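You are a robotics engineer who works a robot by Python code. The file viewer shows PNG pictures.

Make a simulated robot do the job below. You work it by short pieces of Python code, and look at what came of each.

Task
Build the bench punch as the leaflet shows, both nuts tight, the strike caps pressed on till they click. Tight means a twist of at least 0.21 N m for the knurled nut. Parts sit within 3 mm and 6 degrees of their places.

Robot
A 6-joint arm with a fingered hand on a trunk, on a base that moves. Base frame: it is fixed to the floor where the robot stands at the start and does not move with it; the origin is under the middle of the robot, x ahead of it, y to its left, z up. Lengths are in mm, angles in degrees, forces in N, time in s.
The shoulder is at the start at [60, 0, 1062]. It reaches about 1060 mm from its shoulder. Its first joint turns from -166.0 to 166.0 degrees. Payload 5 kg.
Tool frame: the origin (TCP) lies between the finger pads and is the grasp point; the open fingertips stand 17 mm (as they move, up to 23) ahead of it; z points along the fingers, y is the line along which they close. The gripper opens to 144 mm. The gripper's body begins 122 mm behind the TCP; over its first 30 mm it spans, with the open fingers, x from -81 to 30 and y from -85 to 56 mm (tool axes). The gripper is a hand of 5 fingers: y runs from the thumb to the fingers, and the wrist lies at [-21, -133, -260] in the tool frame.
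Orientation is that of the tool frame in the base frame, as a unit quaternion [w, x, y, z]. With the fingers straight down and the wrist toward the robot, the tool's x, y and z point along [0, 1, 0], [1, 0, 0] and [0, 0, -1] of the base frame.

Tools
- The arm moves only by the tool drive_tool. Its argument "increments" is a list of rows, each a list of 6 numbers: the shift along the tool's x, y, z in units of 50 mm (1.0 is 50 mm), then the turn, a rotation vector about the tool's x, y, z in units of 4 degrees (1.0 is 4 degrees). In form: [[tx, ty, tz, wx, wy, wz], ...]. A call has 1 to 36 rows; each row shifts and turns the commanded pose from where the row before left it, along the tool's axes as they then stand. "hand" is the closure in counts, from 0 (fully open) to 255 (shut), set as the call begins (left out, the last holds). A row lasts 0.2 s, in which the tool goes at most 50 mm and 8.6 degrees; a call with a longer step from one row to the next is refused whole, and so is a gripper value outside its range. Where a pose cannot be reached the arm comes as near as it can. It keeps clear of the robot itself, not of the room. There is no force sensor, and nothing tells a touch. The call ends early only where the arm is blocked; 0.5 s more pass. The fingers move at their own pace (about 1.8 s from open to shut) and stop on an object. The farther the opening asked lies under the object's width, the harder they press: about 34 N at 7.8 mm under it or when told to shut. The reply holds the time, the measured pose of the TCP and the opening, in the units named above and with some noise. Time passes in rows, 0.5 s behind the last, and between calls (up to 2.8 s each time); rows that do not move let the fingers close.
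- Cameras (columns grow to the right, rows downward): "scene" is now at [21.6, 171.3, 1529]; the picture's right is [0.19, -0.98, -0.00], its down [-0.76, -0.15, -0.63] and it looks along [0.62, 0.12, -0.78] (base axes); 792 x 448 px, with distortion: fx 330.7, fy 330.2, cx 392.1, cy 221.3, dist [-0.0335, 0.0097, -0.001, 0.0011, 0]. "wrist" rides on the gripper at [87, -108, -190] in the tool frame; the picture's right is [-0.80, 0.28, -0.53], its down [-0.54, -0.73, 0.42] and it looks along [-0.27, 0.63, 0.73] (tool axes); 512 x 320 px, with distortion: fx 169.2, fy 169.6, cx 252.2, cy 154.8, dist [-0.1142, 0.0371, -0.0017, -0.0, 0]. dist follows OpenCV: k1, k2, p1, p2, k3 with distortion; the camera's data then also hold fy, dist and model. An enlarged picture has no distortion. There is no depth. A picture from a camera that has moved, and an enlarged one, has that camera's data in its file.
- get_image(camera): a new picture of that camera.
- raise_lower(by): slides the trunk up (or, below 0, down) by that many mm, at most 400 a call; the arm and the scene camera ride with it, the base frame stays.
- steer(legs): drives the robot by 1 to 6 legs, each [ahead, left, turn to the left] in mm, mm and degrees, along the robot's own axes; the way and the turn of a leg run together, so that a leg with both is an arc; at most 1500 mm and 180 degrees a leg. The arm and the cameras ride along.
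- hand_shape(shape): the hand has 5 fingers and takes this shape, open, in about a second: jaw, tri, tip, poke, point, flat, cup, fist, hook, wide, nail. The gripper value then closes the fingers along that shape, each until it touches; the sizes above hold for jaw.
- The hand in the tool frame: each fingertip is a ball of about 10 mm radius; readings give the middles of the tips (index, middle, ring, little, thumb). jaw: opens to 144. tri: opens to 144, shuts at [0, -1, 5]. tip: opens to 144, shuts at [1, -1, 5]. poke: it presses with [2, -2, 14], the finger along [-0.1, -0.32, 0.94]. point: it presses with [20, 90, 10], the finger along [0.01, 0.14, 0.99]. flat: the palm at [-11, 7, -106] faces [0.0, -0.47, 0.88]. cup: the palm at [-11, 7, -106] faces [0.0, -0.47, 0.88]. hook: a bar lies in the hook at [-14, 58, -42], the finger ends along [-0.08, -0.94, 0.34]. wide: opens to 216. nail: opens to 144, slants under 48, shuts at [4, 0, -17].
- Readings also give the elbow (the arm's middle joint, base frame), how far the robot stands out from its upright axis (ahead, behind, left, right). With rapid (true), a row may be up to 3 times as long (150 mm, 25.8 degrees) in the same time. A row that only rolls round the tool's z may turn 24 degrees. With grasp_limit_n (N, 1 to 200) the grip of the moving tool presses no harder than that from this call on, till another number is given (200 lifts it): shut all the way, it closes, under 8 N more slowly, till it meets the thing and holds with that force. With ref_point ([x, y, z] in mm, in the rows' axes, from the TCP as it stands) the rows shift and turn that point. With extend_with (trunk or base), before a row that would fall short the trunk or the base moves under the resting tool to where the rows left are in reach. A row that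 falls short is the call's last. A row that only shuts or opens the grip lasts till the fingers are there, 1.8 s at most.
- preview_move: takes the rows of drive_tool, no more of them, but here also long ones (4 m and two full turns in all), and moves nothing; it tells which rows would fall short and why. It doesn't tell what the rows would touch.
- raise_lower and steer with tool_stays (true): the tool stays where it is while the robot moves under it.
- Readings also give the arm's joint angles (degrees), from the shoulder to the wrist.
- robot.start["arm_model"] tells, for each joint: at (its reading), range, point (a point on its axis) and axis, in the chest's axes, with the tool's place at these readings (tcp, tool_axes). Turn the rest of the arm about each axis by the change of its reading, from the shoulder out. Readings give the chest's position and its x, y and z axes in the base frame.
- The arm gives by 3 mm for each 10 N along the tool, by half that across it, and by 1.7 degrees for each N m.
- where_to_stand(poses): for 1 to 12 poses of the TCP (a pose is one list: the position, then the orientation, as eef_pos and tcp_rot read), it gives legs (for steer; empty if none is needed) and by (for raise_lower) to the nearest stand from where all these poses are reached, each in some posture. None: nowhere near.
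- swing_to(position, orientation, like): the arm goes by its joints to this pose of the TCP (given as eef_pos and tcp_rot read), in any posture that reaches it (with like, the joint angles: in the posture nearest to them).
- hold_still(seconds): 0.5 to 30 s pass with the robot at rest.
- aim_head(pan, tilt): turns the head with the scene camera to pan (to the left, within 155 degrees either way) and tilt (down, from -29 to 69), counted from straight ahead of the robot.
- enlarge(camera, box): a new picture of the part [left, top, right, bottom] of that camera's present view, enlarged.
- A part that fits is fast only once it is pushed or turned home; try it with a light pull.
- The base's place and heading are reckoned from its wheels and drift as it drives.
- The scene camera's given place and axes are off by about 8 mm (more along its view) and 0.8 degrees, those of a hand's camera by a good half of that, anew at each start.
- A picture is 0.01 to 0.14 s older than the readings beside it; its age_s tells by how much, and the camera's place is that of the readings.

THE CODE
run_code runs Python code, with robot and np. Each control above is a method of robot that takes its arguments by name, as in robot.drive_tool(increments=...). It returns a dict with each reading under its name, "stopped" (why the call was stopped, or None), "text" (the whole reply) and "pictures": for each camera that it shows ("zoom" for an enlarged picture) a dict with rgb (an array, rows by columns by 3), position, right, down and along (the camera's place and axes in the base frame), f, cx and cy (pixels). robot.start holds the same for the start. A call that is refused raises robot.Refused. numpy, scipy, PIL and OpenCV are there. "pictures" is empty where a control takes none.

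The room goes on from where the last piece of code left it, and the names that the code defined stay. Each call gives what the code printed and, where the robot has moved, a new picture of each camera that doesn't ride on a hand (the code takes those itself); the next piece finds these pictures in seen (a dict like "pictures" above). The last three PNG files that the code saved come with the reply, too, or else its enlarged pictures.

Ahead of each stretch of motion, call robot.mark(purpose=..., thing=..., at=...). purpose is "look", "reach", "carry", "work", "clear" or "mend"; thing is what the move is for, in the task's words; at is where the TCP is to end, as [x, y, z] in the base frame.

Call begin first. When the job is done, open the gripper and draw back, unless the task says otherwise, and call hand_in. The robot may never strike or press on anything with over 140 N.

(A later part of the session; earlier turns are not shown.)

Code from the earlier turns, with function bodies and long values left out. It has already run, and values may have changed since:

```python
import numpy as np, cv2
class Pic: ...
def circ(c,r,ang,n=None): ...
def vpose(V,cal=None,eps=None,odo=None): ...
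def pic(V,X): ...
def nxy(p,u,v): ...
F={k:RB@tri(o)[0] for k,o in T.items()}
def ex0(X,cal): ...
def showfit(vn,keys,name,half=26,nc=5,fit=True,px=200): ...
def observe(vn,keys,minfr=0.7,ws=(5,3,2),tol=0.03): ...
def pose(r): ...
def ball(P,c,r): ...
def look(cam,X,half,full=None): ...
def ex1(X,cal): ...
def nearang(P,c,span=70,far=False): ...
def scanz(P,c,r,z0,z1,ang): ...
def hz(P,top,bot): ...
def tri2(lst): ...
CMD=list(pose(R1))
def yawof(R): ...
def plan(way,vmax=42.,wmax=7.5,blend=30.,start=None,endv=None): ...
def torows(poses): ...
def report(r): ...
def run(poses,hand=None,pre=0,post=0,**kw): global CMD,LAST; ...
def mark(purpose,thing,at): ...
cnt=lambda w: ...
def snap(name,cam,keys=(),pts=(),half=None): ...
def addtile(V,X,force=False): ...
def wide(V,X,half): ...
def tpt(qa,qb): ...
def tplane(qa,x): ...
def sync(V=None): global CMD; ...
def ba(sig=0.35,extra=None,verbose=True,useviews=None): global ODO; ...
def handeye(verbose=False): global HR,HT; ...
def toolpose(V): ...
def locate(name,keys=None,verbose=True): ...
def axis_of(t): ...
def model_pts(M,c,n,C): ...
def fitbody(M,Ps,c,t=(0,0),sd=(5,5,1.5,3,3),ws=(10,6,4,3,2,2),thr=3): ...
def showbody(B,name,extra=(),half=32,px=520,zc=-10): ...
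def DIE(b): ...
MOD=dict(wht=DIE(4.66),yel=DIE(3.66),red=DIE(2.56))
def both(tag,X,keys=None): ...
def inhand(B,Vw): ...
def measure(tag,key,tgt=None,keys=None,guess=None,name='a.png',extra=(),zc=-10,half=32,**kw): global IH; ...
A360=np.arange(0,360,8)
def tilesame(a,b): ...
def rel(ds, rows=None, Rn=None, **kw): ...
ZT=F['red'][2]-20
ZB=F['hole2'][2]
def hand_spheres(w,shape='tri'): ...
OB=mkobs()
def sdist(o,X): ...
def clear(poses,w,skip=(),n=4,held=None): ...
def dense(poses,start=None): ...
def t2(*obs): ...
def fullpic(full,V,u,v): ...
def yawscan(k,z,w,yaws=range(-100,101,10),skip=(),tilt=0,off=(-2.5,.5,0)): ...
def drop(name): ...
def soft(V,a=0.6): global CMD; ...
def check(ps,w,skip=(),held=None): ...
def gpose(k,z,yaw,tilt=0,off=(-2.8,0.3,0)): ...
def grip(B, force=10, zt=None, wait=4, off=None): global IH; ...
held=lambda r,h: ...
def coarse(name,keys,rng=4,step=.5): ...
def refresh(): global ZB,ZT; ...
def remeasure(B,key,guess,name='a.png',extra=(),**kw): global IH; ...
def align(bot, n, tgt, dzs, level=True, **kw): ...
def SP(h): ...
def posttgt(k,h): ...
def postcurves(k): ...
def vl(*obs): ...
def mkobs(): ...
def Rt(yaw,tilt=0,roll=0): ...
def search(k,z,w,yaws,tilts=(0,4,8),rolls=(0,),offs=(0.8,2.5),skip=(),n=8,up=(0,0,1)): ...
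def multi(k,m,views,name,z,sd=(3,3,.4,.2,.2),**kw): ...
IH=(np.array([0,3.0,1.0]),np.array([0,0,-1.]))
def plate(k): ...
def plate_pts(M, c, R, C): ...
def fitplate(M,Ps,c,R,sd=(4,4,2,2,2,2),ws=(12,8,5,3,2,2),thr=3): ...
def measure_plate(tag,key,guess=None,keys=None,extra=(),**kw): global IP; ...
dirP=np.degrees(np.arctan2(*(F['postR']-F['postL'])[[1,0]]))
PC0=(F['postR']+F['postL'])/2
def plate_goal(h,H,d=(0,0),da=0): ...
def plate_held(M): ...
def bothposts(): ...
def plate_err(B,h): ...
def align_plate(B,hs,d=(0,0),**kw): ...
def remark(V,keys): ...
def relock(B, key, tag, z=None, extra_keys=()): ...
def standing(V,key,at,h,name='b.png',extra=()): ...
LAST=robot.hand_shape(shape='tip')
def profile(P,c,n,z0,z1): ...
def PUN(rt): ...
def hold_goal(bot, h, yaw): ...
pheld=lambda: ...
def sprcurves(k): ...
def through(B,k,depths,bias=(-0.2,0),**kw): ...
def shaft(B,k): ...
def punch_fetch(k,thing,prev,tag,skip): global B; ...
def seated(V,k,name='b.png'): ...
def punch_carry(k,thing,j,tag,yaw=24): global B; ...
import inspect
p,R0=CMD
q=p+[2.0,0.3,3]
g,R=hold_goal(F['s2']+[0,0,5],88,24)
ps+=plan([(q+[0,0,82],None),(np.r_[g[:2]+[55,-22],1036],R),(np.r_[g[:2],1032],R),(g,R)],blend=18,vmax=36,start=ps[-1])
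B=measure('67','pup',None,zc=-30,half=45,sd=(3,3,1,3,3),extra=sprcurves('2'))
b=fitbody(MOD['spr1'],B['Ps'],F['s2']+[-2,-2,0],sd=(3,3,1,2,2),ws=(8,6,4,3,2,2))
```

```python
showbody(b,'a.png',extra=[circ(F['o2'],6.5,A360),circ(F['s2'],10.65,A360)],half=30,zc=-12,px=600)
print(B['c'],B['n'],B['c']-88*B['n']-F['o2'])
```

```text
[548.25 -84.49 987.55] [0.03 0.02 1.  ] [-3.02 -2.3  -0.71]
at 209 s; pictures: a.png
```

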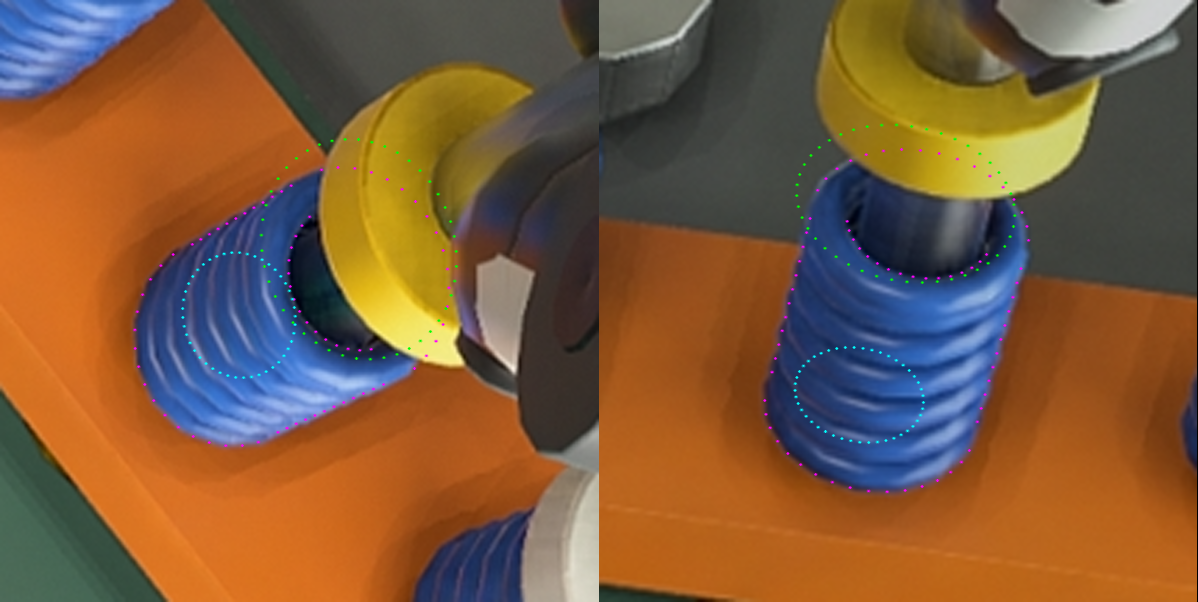

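```python
mark('mend','yellow punch',CMD[0]+[0,0,6.5])
rel([[0,0,4],[0.8,0.6,6.5]],post=1)
B=measure('68','pup',None,zc=-30,half=45,sd=(3,3,1,3,3),extra=sprcurves('2'));shaft(B,'2');drop('W68');drop('S68');print(B['c']-88*B['n']-F['o2'],IH)
b=fitbody(MOD['spr1'],B['Ps'],b['c'],sd=(3,3,1,2,2),ws=(8,6,4,3,2,2));print(b['c']-F['o2'],b['t'],b['inl'])
```

```text
t 209.8 tcp [548.32 -84.84 982.2 ] yaw 24.0 err [-1.88 -1.53 -0.52] [-0.1  -0.07  0.  ] width 5.2 stopped None q [-6.1, -17.5, 0.0, 123.2, 6.0, 44.5, -39.6]
   tips [[1.6, 10.7, 6.2], [-11.8, -3.1, -83.1], [-35.2, -6.3, -92.9], [-52.4, -8.5, -100.8], [1.1, -17.0, 4.1]]
W68 eps [-0.01 -0.01 -0.08 -0.05 -0.06 -0.01] {'nut1': 0.2, 'postR': 0.3, 'postL': 0.7, 'pR': 0.1, 'gr0': 0.1, 'gr4': 0.2, 'gr1': 0.0, 'gr2': 0.1, 'gr3': 0.3}
S68 eps [-0.11  0.02 -0.1   0.   -0.   -0.  ] {'nut1': 0.1, 'postR': 0.1, 'postL': 0.1, 'pR': 0.0, 'gr0': 0.0, 'gr4': 0.1, 'gr1': 0.1, 'gr2': 0.1, 'gr3': 0.2}
tool [549.06 -84.14 981.45] vs cmd [-1.14 -0.83 -1.27] | top [547.73 -83.63 988.02] tilt [1.73 1.58] inl [0.61, 0.57] sd [0.11 0.03 0.12 0.09 0.06] | in hand [ 0.98 -0.82 -6.6 ]
shaft end - hole [-3.15 -1.93  9.27] collar bottom - spring top 14.9 top - hole [-0.79  0.24]
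[-3.44 -2.19 -0.22] (array([ 0.98, -0.82, -6.6 ]), array([ 0.01,  0.07, -1.  ]))
[-3.24 -1.13 29.68] [-0.11  0.03] [0.63, 0.63]
at 210 s; pictures: scene, a.png
```

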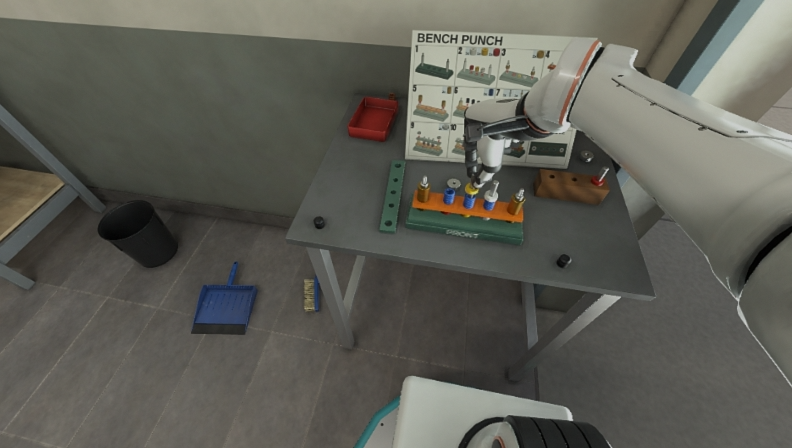

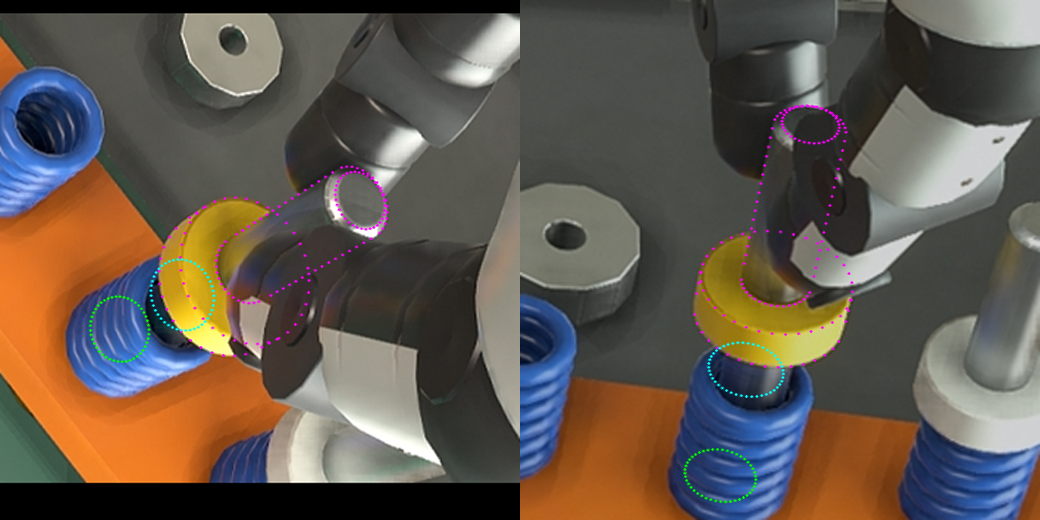

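```python
soft(B['Vw'],0.7)
tip=B['c']-88*B['n']
mark('mend','yellow punch',F['o2']+[0,0,78])
align(tip,B['n'],F['o2']+[0.2,0.1,0],[2.0,1.5,-2.0,-4.0],post=1)
B=measure('69','pup',None,zc=-30,half=45,sd=(3,3,1,3,3),extra=sprcurves('2'));shaft(B,'2');drop('W69');drop('S69');print(B['c']-88*B['n']-F['o2'],IH)
b=fitbody(MOD['spr1'],B['Ps'],F['o2']+[-1,-.5,30],sd=(3,3,1,2,2),ws=(8,6,4,3,2,2));print(b['c']-F['o2'],b['t'],b['inl'])
```

```text
t 210.9 tcp [551.02 -83.24 979.  ] yaw 23.9 err [0.44 0.62 0.83] [0.1  0.09 0.03] width 5.7 stopped None q [-4.8, -18.4, 0.0, 125.2, 11.4, 42.0, -43.2]
   tips [[1.6, 10.7, 6.2], [-11.8, -3.1, -83.1], [-35.2, -6.3, -92.9], [-52.4, -8.5, -100.8], [1.1, -17.0, 4.1]]
W69 eps [-0.06 -0.16  0.63  0.03 -0.02 -0.05] {'nut1': 0.3, 'postR': 0.5, 'postL': 0.3, 'pR': 0.1, 'gr0': 0.1, 'gr4': 0.1, 'gr1': 0.1, 'gr2': 0.1, 'gr3': 0.3}
S69 eps [ 0.08 -0.15 -0.04  0.01  0.01  0.01] {'nut1': 0.1, 'postL': 0.1, 'pR': 0.0, 'gr0': 0.1, 'gr4': 0.1, 'gr1': 0.1, 'gr2': 0.1, 'gr3': 0.1}
tool [550.12 -83.76 979.54] vs cmd [-0.45  0.1   1.37] | top [548.   -83.48 986.74] tilt [-0.53 -0.42] inl [0.55, 0.6] sd [0.12 0.03 0.13 0.09 0.06] | in hand [ 1.22 -1.33 -7.3 ]
shaft end - hole [0.21 0.97 7.93] collar bottom - spring top 13.6 top - hole [-0.52  0.39]
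[ 0.29  1.04 -1.57] (array([ 1.22, -1.33, -7.3 ]), array([ 0.01,  0.06, -1.  ]))
[-0.24  0.3  29.96] [-0.19  0.03] [0.56, 0.68]
at 211 s; pictures: scene, a.png
```

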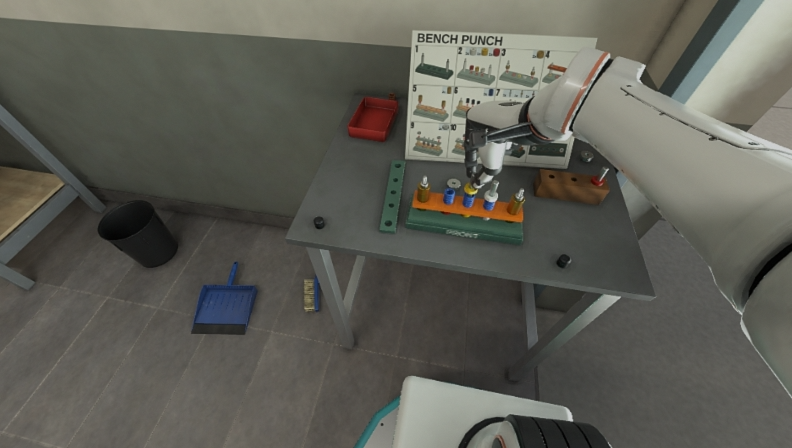

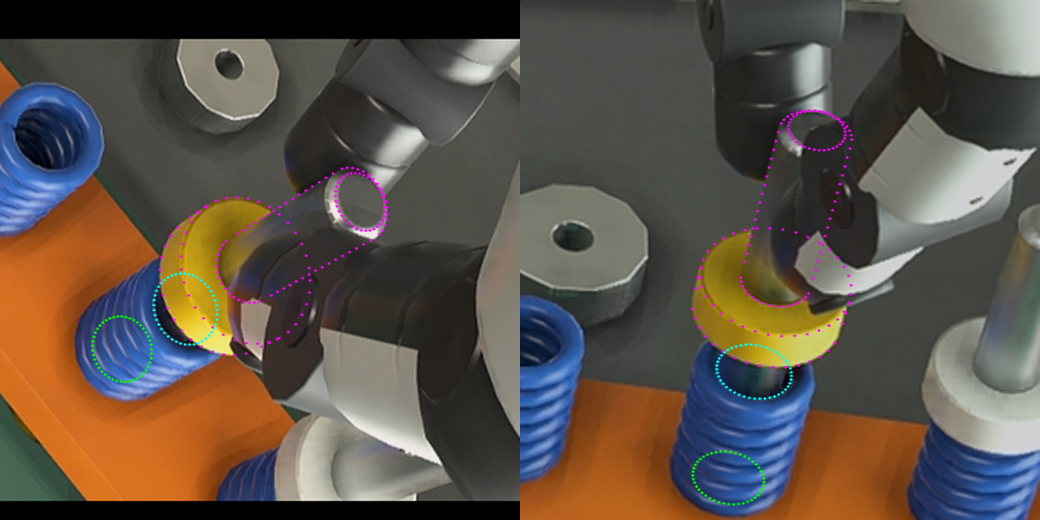

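```python
soft(B['Vw'],0.6)
tip=B['c']-88*B['n']
mark('carry','yellow punch',F['o2']+[0,0,74])
align(tip,B['n'],F['o2']+[0.0,-0.1,0],[-0.5,-2.0,-4.0,-5.5],post=1)
B=measure('70','pup',None,zc=-30,half=45,sd=(3,3,1,3,3),extra=sprcurves('2'));shaft(B,'2');drop('W70');drop('S70');print(B['c']-88*B['n']-F['o2'],IH)
b=fitbody(MOD['spr1'],B['Ps'],F['o2']+[0,0,30],sd=(3,3,1,2,2),ws=(8,6,4,3,2,2));print(b['c']-F['o2'],b['t'],b['inl'])
```

```text
t 212.3 tcp [550.33 -83.89 974.6 ] yaw 23.8 err [-0.42  0.46 -0.44] [-0.06 -0.12 -0.11] width 5.7 stopped None q [-5.2, -17.8, 0.0, 125.1, 10.3, 41.7, -42.3]
   tips [[1.6, 10.7, 6.2], [-11.8, -3.1, -83.1], [-35.2, -6.3, -92.9], [-52.4, -8.5, -100.8], [0.0, -16.7, 3.3]]
W70 eps [-0.23  0.08 -0.81 -0.03 -0.07 -0.02] {'nut1': 0.2, 'postR': 0.4, 'postL': 0.3, 'pR': 0.1, 'gr0': 0.1, 'gr4': 0.1, 'gr1': 0.2, 'gr2': 0.0, 'gr3': 0.3}
S70 eps [-0.1  -0.12 -0.1   0.01  0.    0.01] {'nut1': 0.2, 'postR': 0.1, 'postL': 0.1, 'pR': 0.0, 'gr0': 0.1, 'gr4': 0.1, 'gr1': 0.1, 'gr2': 0.1, 'gr3': 0.1}
tool [550.85 -84.11 974.85] vs cmd [ 0.1   0.24 -0.2 ] | top [549.57 -84.12 981.06] tilt [ 0.16 -0.56] inl [0.61, 0.6] sd [0.12 0.03 0.13 0.08 0.06] | in hand [ 0.55 -0.82 -6.26]
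shaft end - hole [0.83 0.52 2.25] collar bottom - spring top 7.9 top - hole [ 1.05 -0.25]
[ 0.8   0.61 -7.25] (array([ 0.55, -0.82, -6.26]), array([-0.  ,  0.06, -1.  ]))
[-0.36 -0.02 30.68] [-1.15 -0.5 ] [0.53, 0.65]
at 212 s; pictures: scene, a.png
```

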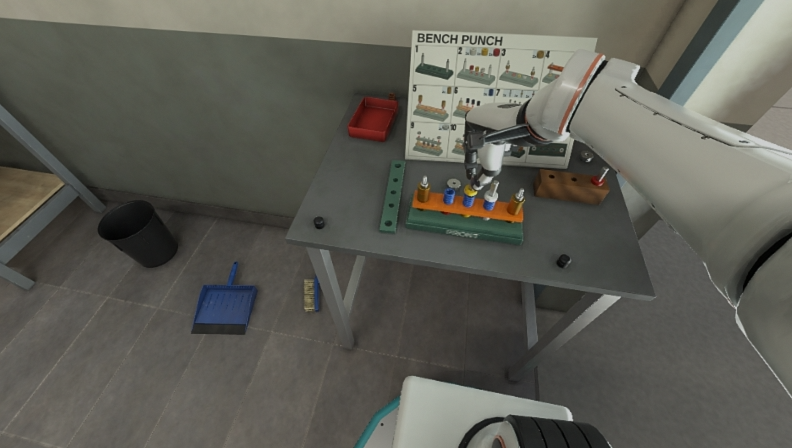

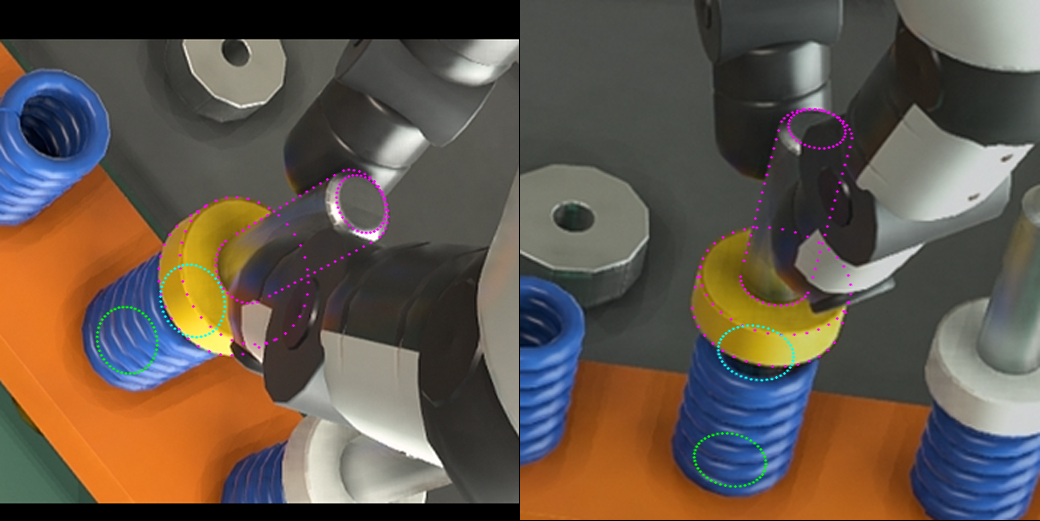

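```python
mark('carry','yellow punch',CMD[0]+[-0.9,-0.2,-8])
rel([[-0.8,-0.2,-1.5],[-0.9,-0.2,-4.5],[-0.9,-0.2,-7],[-0.9,-0.2,-8]],post=1)
B=measure('71','pup',None,zc=-30,half=45,sd=(3,3,1,3,3),extra=sprcurves('2'));shaft(B,'2');drop('W71');drop('S71');print(B['c']-88*B['n']-F['o2'],IH)
print(OB['P3'],OB['P3c'],OB['s2'])
```

```text
t 213.7 tcp [550.01 -84.05 967.1 ] yaw 23.8 err [0.16 0.5  0.06] [-0.06 -0.12 -0.11] width 5.7 stopped None q [-5.1, -17.7, 0.0, 126.1, 11.3, 40.5, -42.8]
   tips [[1.6, 10.7, 6.2], [-11.8, -3.1, -83.1], [-35.2, -6.3, -92.9], [-52.4, -8.5, -100.8], [0.0, -16.7, 3.3]]
W71 eps [ 0.24  0.44 -0.46  0.04  0.   -0.03] {'nut1': 0.2, 'postR': 0.1, 'postL': 0.7, 'pR': 0.1, 'gr0': 0.3, 'gr4': 0.2, 'gr1': 0.2, 'gr2': 0.1, 'gr3': 0.3}
S71 eps [ 0.19 -0.23 -0.26  0.02  0.01  0.01] {'nut1': 0.1, 'postR': 0.1, 'postL': 0.2, 'gr0': 0.1, 'gr4': 0.1, 'gr1': 0.1, 'gr2': 0.2, 'gr3': 0.1}
tool [549.75 -84.6  966.84] vs cmd [-0.1  -0.05 -0.21] | top [548.53 -85.06 973.11] tilt [-0.24 -0.49] inl [0.58, 0.61] sd [0.12 0.03 0.13 0.08 0.06] | in hand [ 0.11 -0.94 -6.34]
shaft end - hole [ 0.34 -0.52 -5.7 ] collar bottom - spring top -0.0 top - hole [ 0.01 -1.2 ]
[  0.38  -0.44 -15.2 ] (array([ 0.11, -0.94, -6.34]), array([ 0.  ,  0.05, -1.  ]))
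('cyl', array([ 549.06, -125.86]), 6, np.float64(842.3647883126349), np.float64(974.2647883126349)) ('cyl', array([ 549.06, -125.86]), 13, np.float64(842.3647883126349), np.float64(938.2647883126349)) ('cyl', array([548.51, -83.87]), 11, np.float64(842.3647883126349), np.float64(930.2647883126349))
at 214 s; pictures: scene, a.png
```

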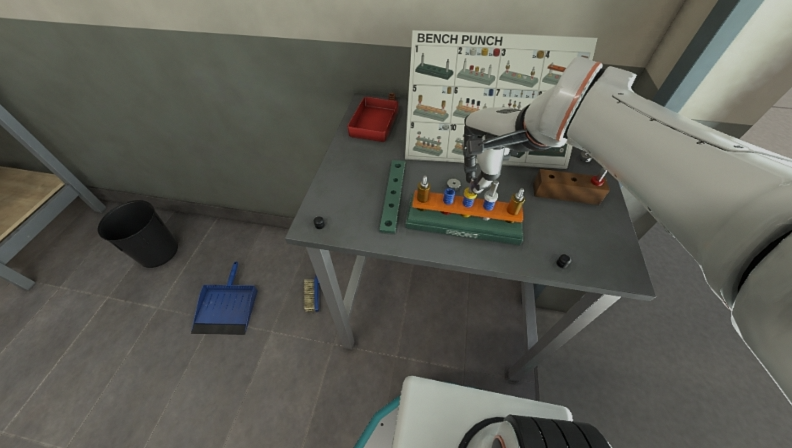

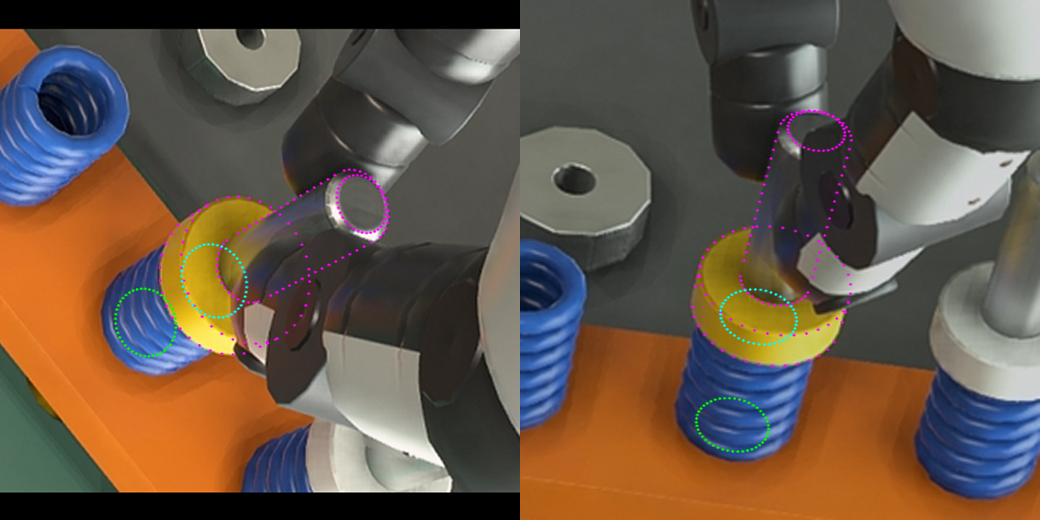

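```python
OB['P2']=('cyl',F['o2'][:2].copy(),6,ZT,ZB+102);OB['P2c']=('cyl',F['o2'][:2].copy(),13,ZT,ZB+66)
rel([[0,0.8,0]])
punch_fetch('pR','red punch','yellow punch','72',['P2'])
seated(B['Vs'],'2')
```

```text
t 214.0 tcp [550.05 -84.19 967.1 ] yaw 23.8 err [ 0.2  -0.44  0.06] [-0.06 -0.12 -0.11] width 5.7 stopped None q [-5.1, -17.7, 0.0, 126.1, 11.3, 40.5, -42.8]
   tips [[1.6, 10.7, 6.2], [-11.8, -3.1, -83.1], [-35.2, -6.3, -92.9], [-52.4, -8.5, -100.8], [0.0, -16.7, 3.3]]
12 rows; clearance [('P3', 14.1), ('P2c', 16.3), ('block', 20.7), ('s2', 24.6)] | every row is in reach
t 215.7 tcp [550.42 -82.46 966.7 ] yaw 23.8 err [ 0.57  1.29 -0.34] [-0.06 -0.12 -0.11] width 24.4 stopped None q [-5.3, -17.7, 0.0, 126.1, 11.2, 40.4, -42.5]
   tips [[-0.3, 23.0, 6.1], [-12.5, -4.3, -69.1], [-36.3, -9.1, -80.0], [-51.7, -11.0, -88.7], [0.2, -23.7, 4.0]]
t 219.4 tcp [ 681.37 -371.78  928.2 ] yaw 18.0 err [-0.54  1.02 -0.88] [ 0.25  0.06 -0.03] width 24.3 stopped None q [27.2, 14.5, 0.0, 95.9, 20.7, 55.5, -78.9]
   tips [[-0.3, 23.0, 6.1], [-12.8, -5.5, -67.0], [-35.6, -10.1, -78.9], [-51.4, -12.4, -87.9], [0.2, -23.7, 4.0]]
W72 too few features ['nut1']
S72 eps [-0.3  -0.04 -0.08 -0.   -0.01  0.01] {'nut1': 0.1, 'postR': 0.2, 'postL': 0.3, 'gr0': 0.2, 'gr4': 0.2, 'gr1': 0.1, 'gr2': 0.1, 'gr3': 0.2}
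tool [ 682.74 -374.75  928.62] vs cmd [ 0.83 -1.94 -0.46] | top [ 683.67 -374.02  933.5 ] tilt [-0.02 -0.02] inl [0.63, 0.33] sd [0.07 0.04 0.08 0.08 0.07] | in hand [ 0.41  1.11 -4.89]
W72 eps [-0.12  1.53 -0.09  0.06  0.    0.01] {'nut1': 0.0, 'pR': 0.0}
top [ 682.2  -372.36  935.08] tilt [-0.34 -0.37] [0.42, 0.72] in hand [ 0.73 -0.2  -6.61]
punch 2 top - hole [ 0.56 -0.56 72.74] tilt [-0.63  0.12] [0.76]
at 219 s; pictures: scene, a.png, b.png
```

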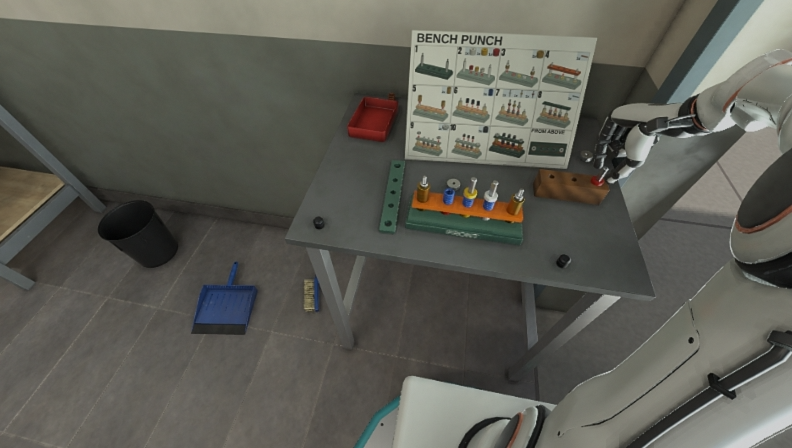

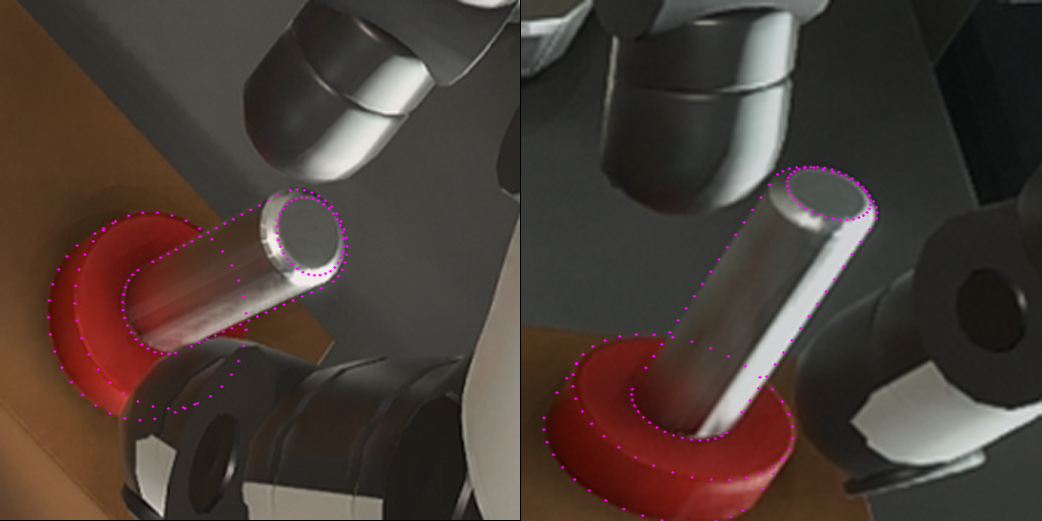

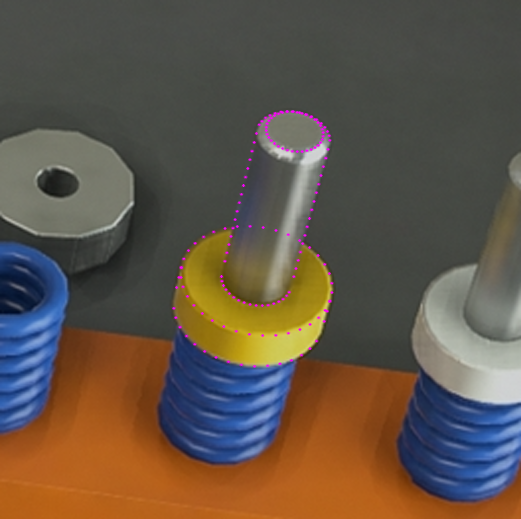

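```python
ps0=grip(B,off=np.array([0.7,-0.9,0]),wait=6);p=ps0[-1][0]
for kk in ('pR','pRc'): del OB[kk]
mark('reach','red punch',p);r=run(ps0,hand=255,grasp_limit_n=9)
assert 4<LAST['width']<13
tp=np.array(r['fingertips']);d=tp[0]-tp[4];n=np.array([0,d[2]/d[1],-1.]);n/=np.linalg.norm(n);print('expected lean in hand',n)
IH=(np.array([IH[0][0],(tp[0][1]+tp[4][1])/2+1.7,IH[0][2]]),n*0.8+np.array([0,0,-.2]))
g,R=hold_goal(F['s1']+[0,0,5],88,24)
ps=plan([(p+[0,0,55],None)],vmax=14,start=ps0[-1])[:-1]
ps+=plan([(p+[0,0,85],None),(np.r_[g[:2]+[60,-40],1040],R),(np.r_[g[:2],1034],R),(g,R)],blend=18,vmax=36,start=ps[-1])
c=clear(dense(ps[5:],start=ps[4]),10,skip=['s1'],held=pheld());print(len(ps),c)
assert c[0][1]>5
mark('carry','red punch',g);run(ps,post=2)
B=measure('73','pR',F['s1'],zc=-45,half=52,sd=(3,3,1,3,3),extra=sprcurves('1'),ws=(14,10,6,4,3,2,2));drop('W73');drop('S73');print(IH)
```

```text
t 221.8 tcp [ 682.54 -371.52  928.1 ] yaw 18.0 err [-0.73  1.22 -0.37] [ 0.13  0.03 -0.07] width 5.2 stopped None q [27.1, 14.5, 0.0, 95.8, 20.7, 55.4, -78.8]
   tips [[2.3, 10.7, 6.2], [-11.5, -2.5, -82.8], [-35.7, -7.3, -93.0], [-51.8, -8.3, -100.1], [0.0, -17.3, 3.9]]
expected lean in hand [ 0.    0.08 -1.  ]
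18 [('block', 9.9), ('P2', 24.9), ('P2c', 25.0), ('s2', 28.7)]
t 226.7 tcp [ 549.11  -41.95 1018.1 ] yaw 23.8 err [-1.18  0.33  1.21] [ 0.2   0.04 -0.14] width 6.6 stopped None q [-12.4, -18.4, 0.0, 119.7, 0.1, 45.4, -29.5]
   tips [[2.3, 10.7, 6.2], [-11.5, -2.5, -82.8], [-35.8, -6.3, -92.8], [-51.8, -8.3, -100.1], [1.0, -16.6, 4.3]]
W73 eps [ 0.38  0.69 -0.68  0.04 -0.03 -0.01] {'postR': 0.1, 'gr0': 0.3, 'gr4': 0.1, 'gr1': 0.1, 'gr2': 0.1, 'gr3': 0.1}
S73 eps [-0.06 -0.41 -0.04  0.02 -0.    0.02] {'nut1': 0.3, 'postR': 0.2, 'postL': 0.2, 'gr0': 0.1, 'gr4': 0.0, 'gr1': 0.1, 'gr2': 0.0, 'gr3': 0.2}
tool [ 550.18  -42.36 1017.45] vs cmd [-0.12 -0.08  0.57] | top [ 548.5   -42.33 1024.95] tilt [-1.97 -1.57] inl [0.53, 0.6] sd [0.09 0.02 0.09 0.04 0.03] | in hand [ 0.73 -1.02 -7.58]
bottom - target [3.37 2.55 6.65]  top - target [ 0.34  0.14 94.57]
(array([ 0.73, -1.02, -7.58]), array([-0.01,  0.02, -1.  ]))
at 227 s; pictures: scene, a.png
```

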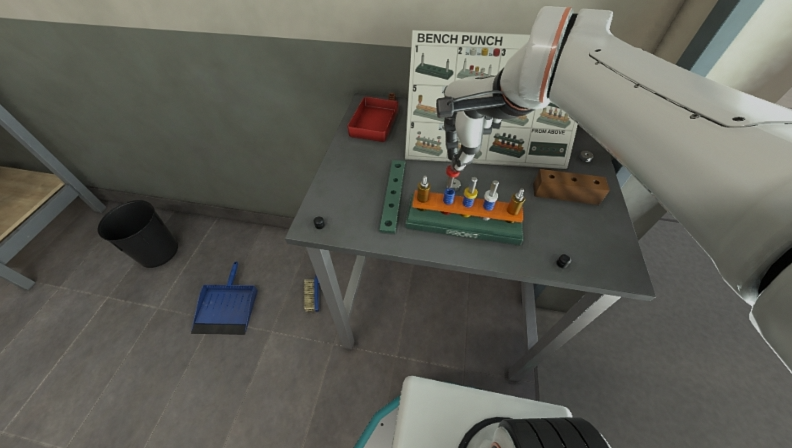

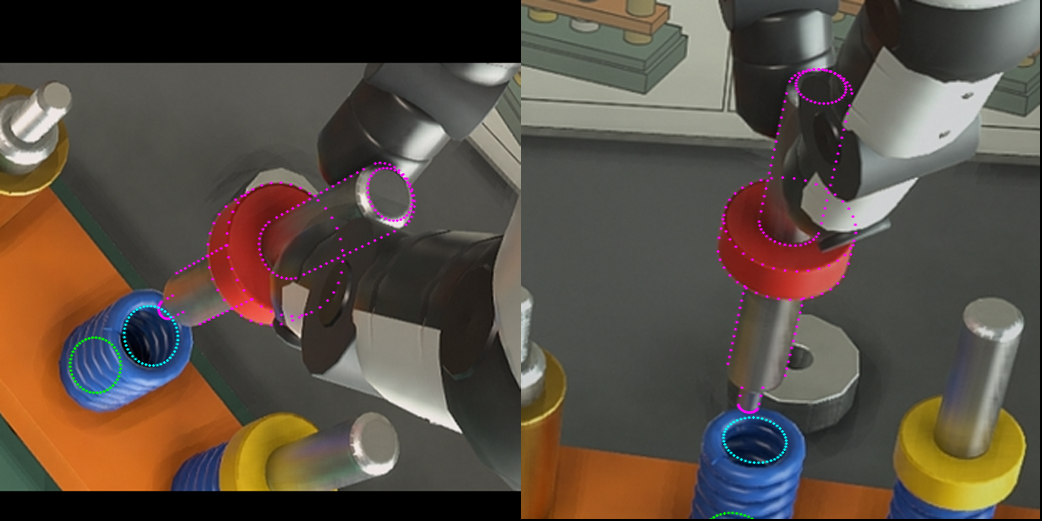

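```python
soft(B['Vw'],0.6)
mark('carry','red punch',F['o1']+[0,0,67])
through(B,'1',[-4,-1,5,12,19,24],bias=(0,0),post=1)
B=measure('74','pup',None,zc=-30,half=45,sd=(3,3,1,3,3),extra=sprcurves('1'));shaft(B,'1');drop('W74');drop('S74');print(B['c']-88*B['n']-F['o1'],IH)
b=fitbody(MOD['spr1'],B['Ps'],F['s1'],sd=(3,3,1,2,2),ws=(8,6,4,3,2,2));print(b['c']-F['o1'],b['t'],b['inl'])
```

```text
t 228.3 tcp [549.34 -41.96 985.9 ] yaw 24.0 err [-0.27  0.27 -0.71] [-0.03 -0.07  0.03] width 6.6 stopped None q [-13.5, -16.3, 0.0, 121.5, -1.5, 43.1, -27.3]
   tips [[2.3, 10.7, 6.2], [-11.5, -2.5, -82.8], [-35.8, -6.3, -92.8], [-51.8, -8.3, -100.1], [1.2, -16.8, 4.3]]
W74 eps [ 0.29 -0.85  0.35 -0.02  0.02  0.07] {'postR': 0.1, 'postL': 0.3, 'gr0': 0.4, 'gr4': 0.1, 'gr1': 0.2, 'gr2': 0.1, 'gr3': 0.2}
S74 eps [-0.11  0.11 -0.22 -0.01 -0.01  0.  ] {'postL': 0.1, 'gr0': 0.1, 'gr4': 0.1, 'gr1': 0.1, 'gr2': 0.1, 'gr3': 0.1}
tool [549.74 -42.21 986.45] vs cmd [ 0.14  0.03 -0.15] | top [547.78 -41.74 994.14] tilt [-0.78  0.51] inl [0.56, 0.47] sd [0.1  0.03 0.11 0.08 0.07] | in hand [ 1.12 -1.41 -7.74]
shaft end - hole [ 0.72 -0.64 15.3 ] collar bottom - spring top 21.0 top - hole [-0.35  0.06]
[ 0.85 -0.72  5.8 ] (array([ 1.12, -1.41, -7.74]), array([ 0.  ,  0.02, -1.  ]))
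[-0.51 -0.85 30.35] [-1.27  0.18] [0.54, 0.73]
at 228 s; pictures: scene, a.png
```

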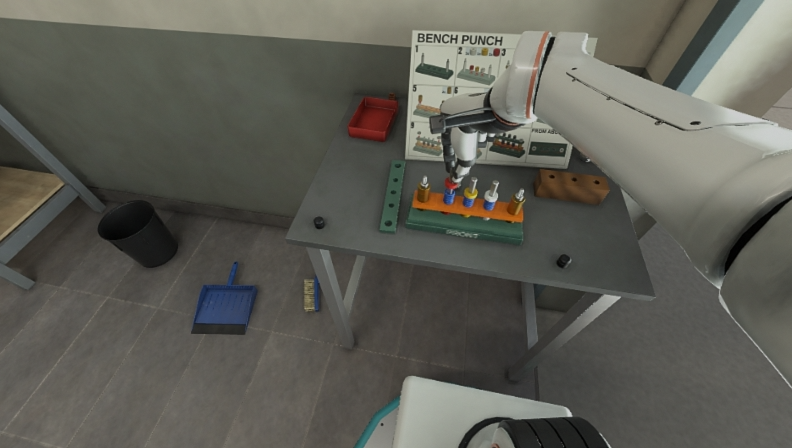

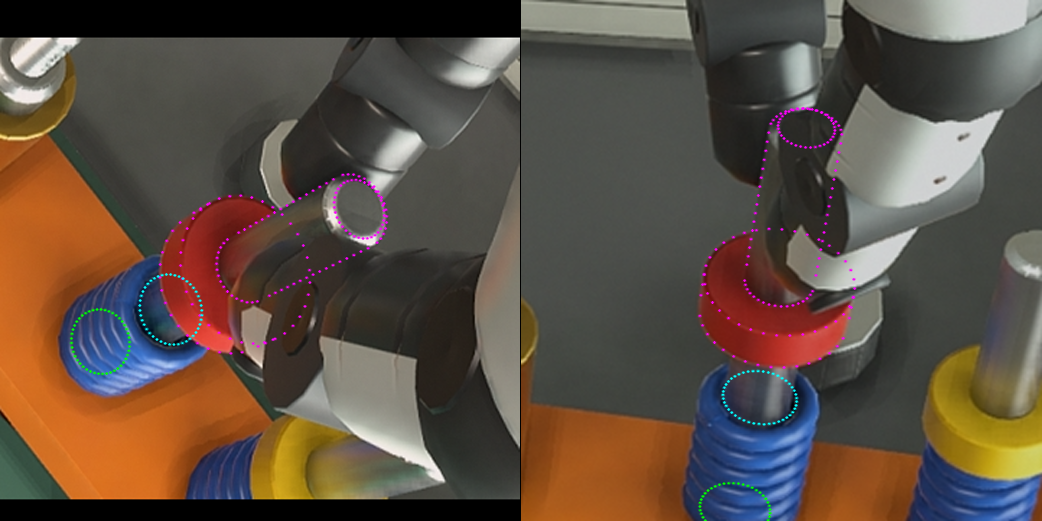

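```python
soft(B['Vw'],0.6)
n=B['n']*0.7+np.array([0,0,.3]);n/=np.linalg.norm(n);tip=B['c']-88*n;print(tip-F['o1'])
align(tip,n,F['o1'],[3,0,-2.5,-5,-7],post=1)
B=measure('75','pup',None,zc=-30,half=45,sd=(3,3,1,3,3),extra=sprcurves('1'));shaft(B,'1');drop('W75');drop('S75');print(B['c']-88*B['n']-F['o1'],IH)
```

```text
[ 0.49 -0.49  5.79]
t 229.8 tcp [549.42 -42.23 974.3 ] yaw 23.7 err [-0.54 -0.01  0.59] [-0.06  0.17 -0.14] width 6.6 stopped None q [-13.1, -15.5, 0.0, 122.5, 0.3, 41.6, -28.2]
   tips [[2.3, 10.7, 6.2], [-11.5, -2.5, -82.8], [-35.8, -6.3, -92.8], [-51.8, -8.3, -100.1], [1.2, -16.8, 4.3]]
W75 eps [ 0.2   0.19  0.14 -0.02  0.01 -0.01] {'postR': 0.1, 'postL': 0.2, 'gr0': 0.1, 'gr4': 0.2, 'gr1': 0.2, 'gr2': 0.1, 'gr3': 0.1}
S75 eps [-0.25 -0.15 -0.15  0.01 -0.01  0.  ] {'postR': 0.0, 'gr0': 0.3, 'gr4': 0.1, 'gr1': 0.1, 'gr2': 0.1, 'gr3': 0.1}
tool [549.74 -42.54 973.06] vs cmd [-0.23 -0.31 -0.64] | top [549.01 -42.35 979.27] tilt [-0.1   0.23] inl [0.53, 0.52] sd [0.1  0.03 0.12 0.08 0.06] | in hand [ 0.46 -0.47 -6.22]
shaft end - hole [ 1.02 -0.86  0.42] collar bottom - spring top 6.1 top - hole [ 0.88 -0.55]
[ 1.04 -0.9  -9.08] (array([ 0.46, -0.47, -6.22]), array([ 0.  ,  0.02, -1.  ]))
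at 230 s; pictures: scene, a.png
```

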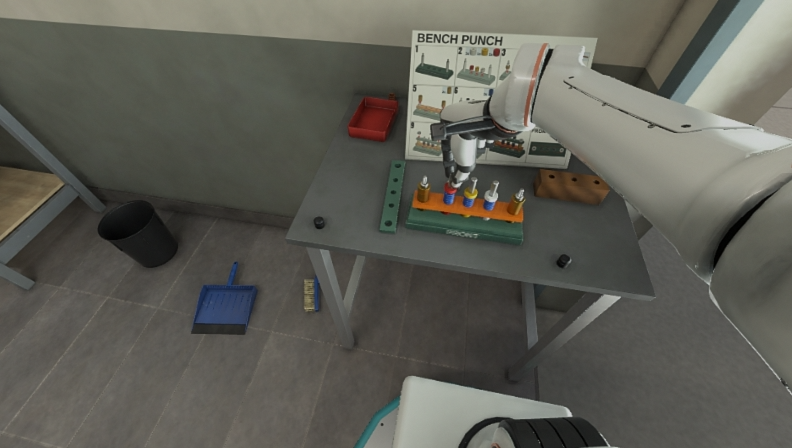

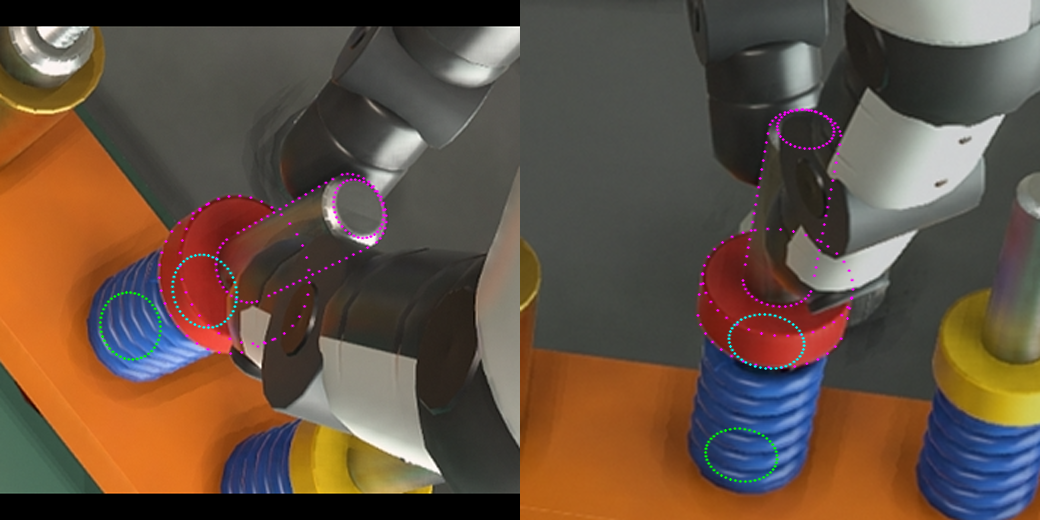

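```python
mark('carry','red punch',CMD[0]+[-0.5,0.5,-7])
rel([[-0.5,0.5,-1.5],[-0.5,0.5,-4],[-0.5,0.5,-6],[-0.5,0.5,-6.8]],post=1)
B=measure('76','pup',None,zc=-30,half=45,sd=(3,3,1,3,3),extra=sprcurves('1'));shaft(B,'1');drop('W76');drop('S76');print(B['c']-88*B['n']-F['o1'],IH)
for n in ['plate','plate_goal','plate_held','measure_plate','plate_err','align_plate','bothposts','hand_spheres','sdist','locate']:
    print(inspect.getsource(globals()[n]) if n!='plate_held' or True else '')
print(MOD['gr'],dirP,PC0,OB['gr'])
```

```text
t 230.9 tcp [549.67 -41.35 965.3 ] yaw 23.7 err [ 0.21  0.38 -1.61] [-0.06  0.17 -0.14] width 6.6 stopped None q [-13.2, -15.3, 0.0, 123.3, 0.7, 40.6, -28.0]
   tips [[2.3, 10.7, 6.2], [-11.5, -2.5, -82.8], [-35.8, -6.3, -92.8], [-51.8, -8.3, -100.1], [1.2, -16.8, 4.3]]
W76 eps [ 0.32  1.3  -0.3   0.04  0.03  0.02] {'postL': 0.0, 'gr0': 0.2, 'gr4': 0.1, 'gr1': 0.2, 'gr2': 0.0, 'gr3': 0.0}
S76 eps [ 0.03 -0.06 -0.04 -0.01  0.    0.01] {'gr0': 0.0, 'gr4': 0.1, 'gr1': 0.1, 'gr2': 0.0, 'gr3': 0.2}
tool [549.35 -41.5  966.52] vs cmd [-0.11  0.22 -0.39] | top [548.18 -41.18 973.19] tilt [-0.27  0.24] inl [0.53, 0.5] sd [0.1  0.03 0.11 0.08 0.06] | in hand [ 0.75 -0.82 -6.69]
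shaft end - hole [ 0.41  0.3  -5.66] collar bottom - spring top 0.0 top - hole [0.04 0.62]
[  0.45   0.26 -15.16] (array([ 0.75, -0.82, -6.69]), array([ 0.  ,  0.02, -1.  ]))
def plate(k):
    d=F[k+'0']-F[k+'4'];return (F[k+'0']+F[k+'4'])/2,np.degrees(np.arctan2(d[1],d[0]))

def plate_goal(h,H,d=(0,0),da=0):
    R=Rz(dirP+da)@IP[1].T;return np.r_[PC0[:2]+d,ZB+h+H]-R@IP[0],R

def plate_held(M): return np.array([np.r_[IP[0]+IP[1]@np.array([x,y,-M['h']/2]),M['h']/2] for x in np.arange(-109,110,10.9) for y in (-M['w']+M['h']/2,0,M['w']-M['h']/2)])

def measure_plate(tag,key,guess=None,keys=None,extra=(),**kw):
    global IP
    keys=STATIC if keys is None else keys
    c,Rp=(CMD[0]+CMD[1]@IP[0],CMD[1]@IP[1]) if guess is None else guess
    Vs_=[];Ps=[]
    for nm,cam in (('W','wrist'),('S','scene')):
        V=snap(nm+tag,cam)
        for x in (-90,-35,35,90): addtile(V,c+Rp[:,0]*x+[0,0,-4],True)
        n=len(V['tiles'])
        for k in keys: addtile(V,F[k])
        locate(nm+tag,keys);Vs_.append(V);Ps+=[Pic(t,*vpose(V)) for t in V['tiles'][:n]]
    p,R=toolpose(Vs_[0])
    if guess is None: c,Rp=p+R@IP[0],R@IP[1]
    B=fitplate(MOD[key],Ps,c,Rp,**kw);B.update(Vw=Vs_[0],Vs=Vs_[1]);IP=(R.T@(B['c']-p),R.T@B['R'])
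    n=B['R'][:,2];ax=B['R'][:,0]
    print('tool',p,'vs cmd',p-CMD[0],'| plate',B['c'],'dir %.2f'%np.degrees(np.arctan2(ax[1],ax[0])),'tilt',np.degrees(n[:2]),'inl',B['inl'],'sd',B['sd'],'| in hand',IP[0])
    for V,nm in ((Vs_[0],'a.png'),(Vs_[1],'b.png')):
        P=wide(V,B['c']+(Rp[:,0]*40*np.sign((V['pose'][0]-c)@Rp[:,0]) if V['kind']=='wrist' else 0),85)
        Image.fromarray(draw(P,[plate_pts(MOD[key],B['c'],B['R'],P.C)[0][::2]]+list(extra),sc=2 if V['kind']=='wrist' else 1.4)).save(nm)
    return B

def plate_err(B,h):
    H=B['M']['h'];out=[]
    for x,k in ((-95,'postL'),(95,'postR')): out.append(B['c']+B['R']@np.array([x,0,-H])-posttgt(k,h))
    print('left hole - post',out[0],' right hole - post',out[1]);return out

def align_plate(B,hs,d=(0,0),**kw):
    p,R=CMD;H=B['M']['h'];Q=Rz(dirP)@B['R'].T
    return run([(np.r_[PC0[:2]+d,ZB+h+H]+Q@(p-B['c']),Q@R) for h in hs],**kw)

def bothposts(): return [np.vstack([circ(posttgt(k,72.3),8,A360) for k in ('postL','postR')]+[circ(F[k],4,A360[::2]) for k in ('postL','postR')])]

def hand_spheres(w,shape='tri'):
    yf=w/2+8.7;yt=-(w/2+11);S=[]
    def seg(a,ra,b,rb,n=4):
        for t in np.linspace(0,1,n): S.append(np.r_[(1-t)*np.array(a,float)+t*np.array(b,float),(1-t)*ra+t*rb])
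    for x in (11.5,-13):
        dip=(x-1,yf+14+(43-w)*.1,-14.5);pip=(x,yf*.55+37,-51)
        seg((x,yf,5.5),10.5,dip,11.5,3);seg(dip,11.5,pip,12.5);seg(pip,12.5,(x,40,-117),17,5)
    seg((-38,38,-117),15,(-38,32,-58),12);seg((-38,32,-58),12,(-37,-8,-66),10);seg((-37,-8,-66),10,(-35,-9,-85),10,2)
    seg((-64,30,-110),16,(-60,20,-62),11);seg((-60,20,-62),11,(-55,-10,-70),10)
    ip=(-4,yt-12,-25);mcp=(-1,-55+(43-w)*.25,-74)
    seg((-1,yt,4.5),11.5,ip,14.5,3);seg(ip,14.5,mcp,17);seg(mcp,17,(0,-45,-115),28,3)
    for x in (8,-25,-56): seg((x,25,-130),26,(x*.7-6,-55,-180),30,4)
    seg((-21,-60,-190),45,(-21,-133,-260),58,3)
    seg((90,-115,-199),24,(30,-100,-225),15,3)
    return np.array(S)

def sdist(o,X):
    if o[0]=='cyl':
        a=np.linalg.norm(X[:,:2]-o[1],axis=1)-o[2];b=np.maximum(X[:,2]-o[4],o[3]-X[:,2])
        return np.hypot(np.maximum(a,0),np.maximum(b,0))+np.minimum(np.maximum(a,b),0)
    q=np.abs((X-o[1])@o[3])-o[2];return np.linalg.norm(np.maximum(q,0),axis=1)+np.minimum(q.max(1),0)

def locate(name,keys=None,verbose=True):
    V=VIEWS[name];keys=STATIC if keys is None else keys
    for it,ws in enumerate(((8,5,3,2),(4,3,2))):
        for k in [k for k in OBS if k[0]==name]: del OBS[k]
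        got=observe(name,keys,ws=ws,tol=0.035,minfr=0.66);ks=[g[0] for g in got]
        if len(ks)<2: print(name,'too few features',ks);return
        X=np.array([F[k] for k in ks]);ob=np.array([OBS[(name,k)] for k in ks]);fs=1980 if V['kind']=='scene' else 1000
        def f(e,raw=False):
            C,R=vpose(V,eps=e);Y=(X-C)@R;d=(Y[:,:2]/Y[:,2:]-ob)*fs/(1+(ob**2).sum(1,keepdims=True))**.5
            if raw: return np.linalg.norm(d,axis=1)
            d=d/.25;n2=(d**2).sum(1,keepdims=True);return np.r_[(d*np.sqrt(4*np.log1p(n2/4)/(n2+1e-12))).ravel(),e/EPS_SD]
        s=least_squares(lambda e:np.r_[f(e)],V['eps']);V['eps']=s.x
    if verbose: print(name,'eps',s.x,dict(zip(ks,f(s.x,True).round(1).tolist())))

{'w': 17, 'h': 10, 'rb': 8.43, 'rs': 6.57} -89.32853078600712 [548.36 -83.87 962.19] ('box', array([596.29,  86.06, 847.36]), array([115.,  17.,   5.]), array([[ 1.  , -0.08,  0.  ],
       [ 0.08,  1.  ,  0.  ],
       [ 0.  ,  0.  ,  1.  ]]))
at 231 s; pictures: scene, a.png
```

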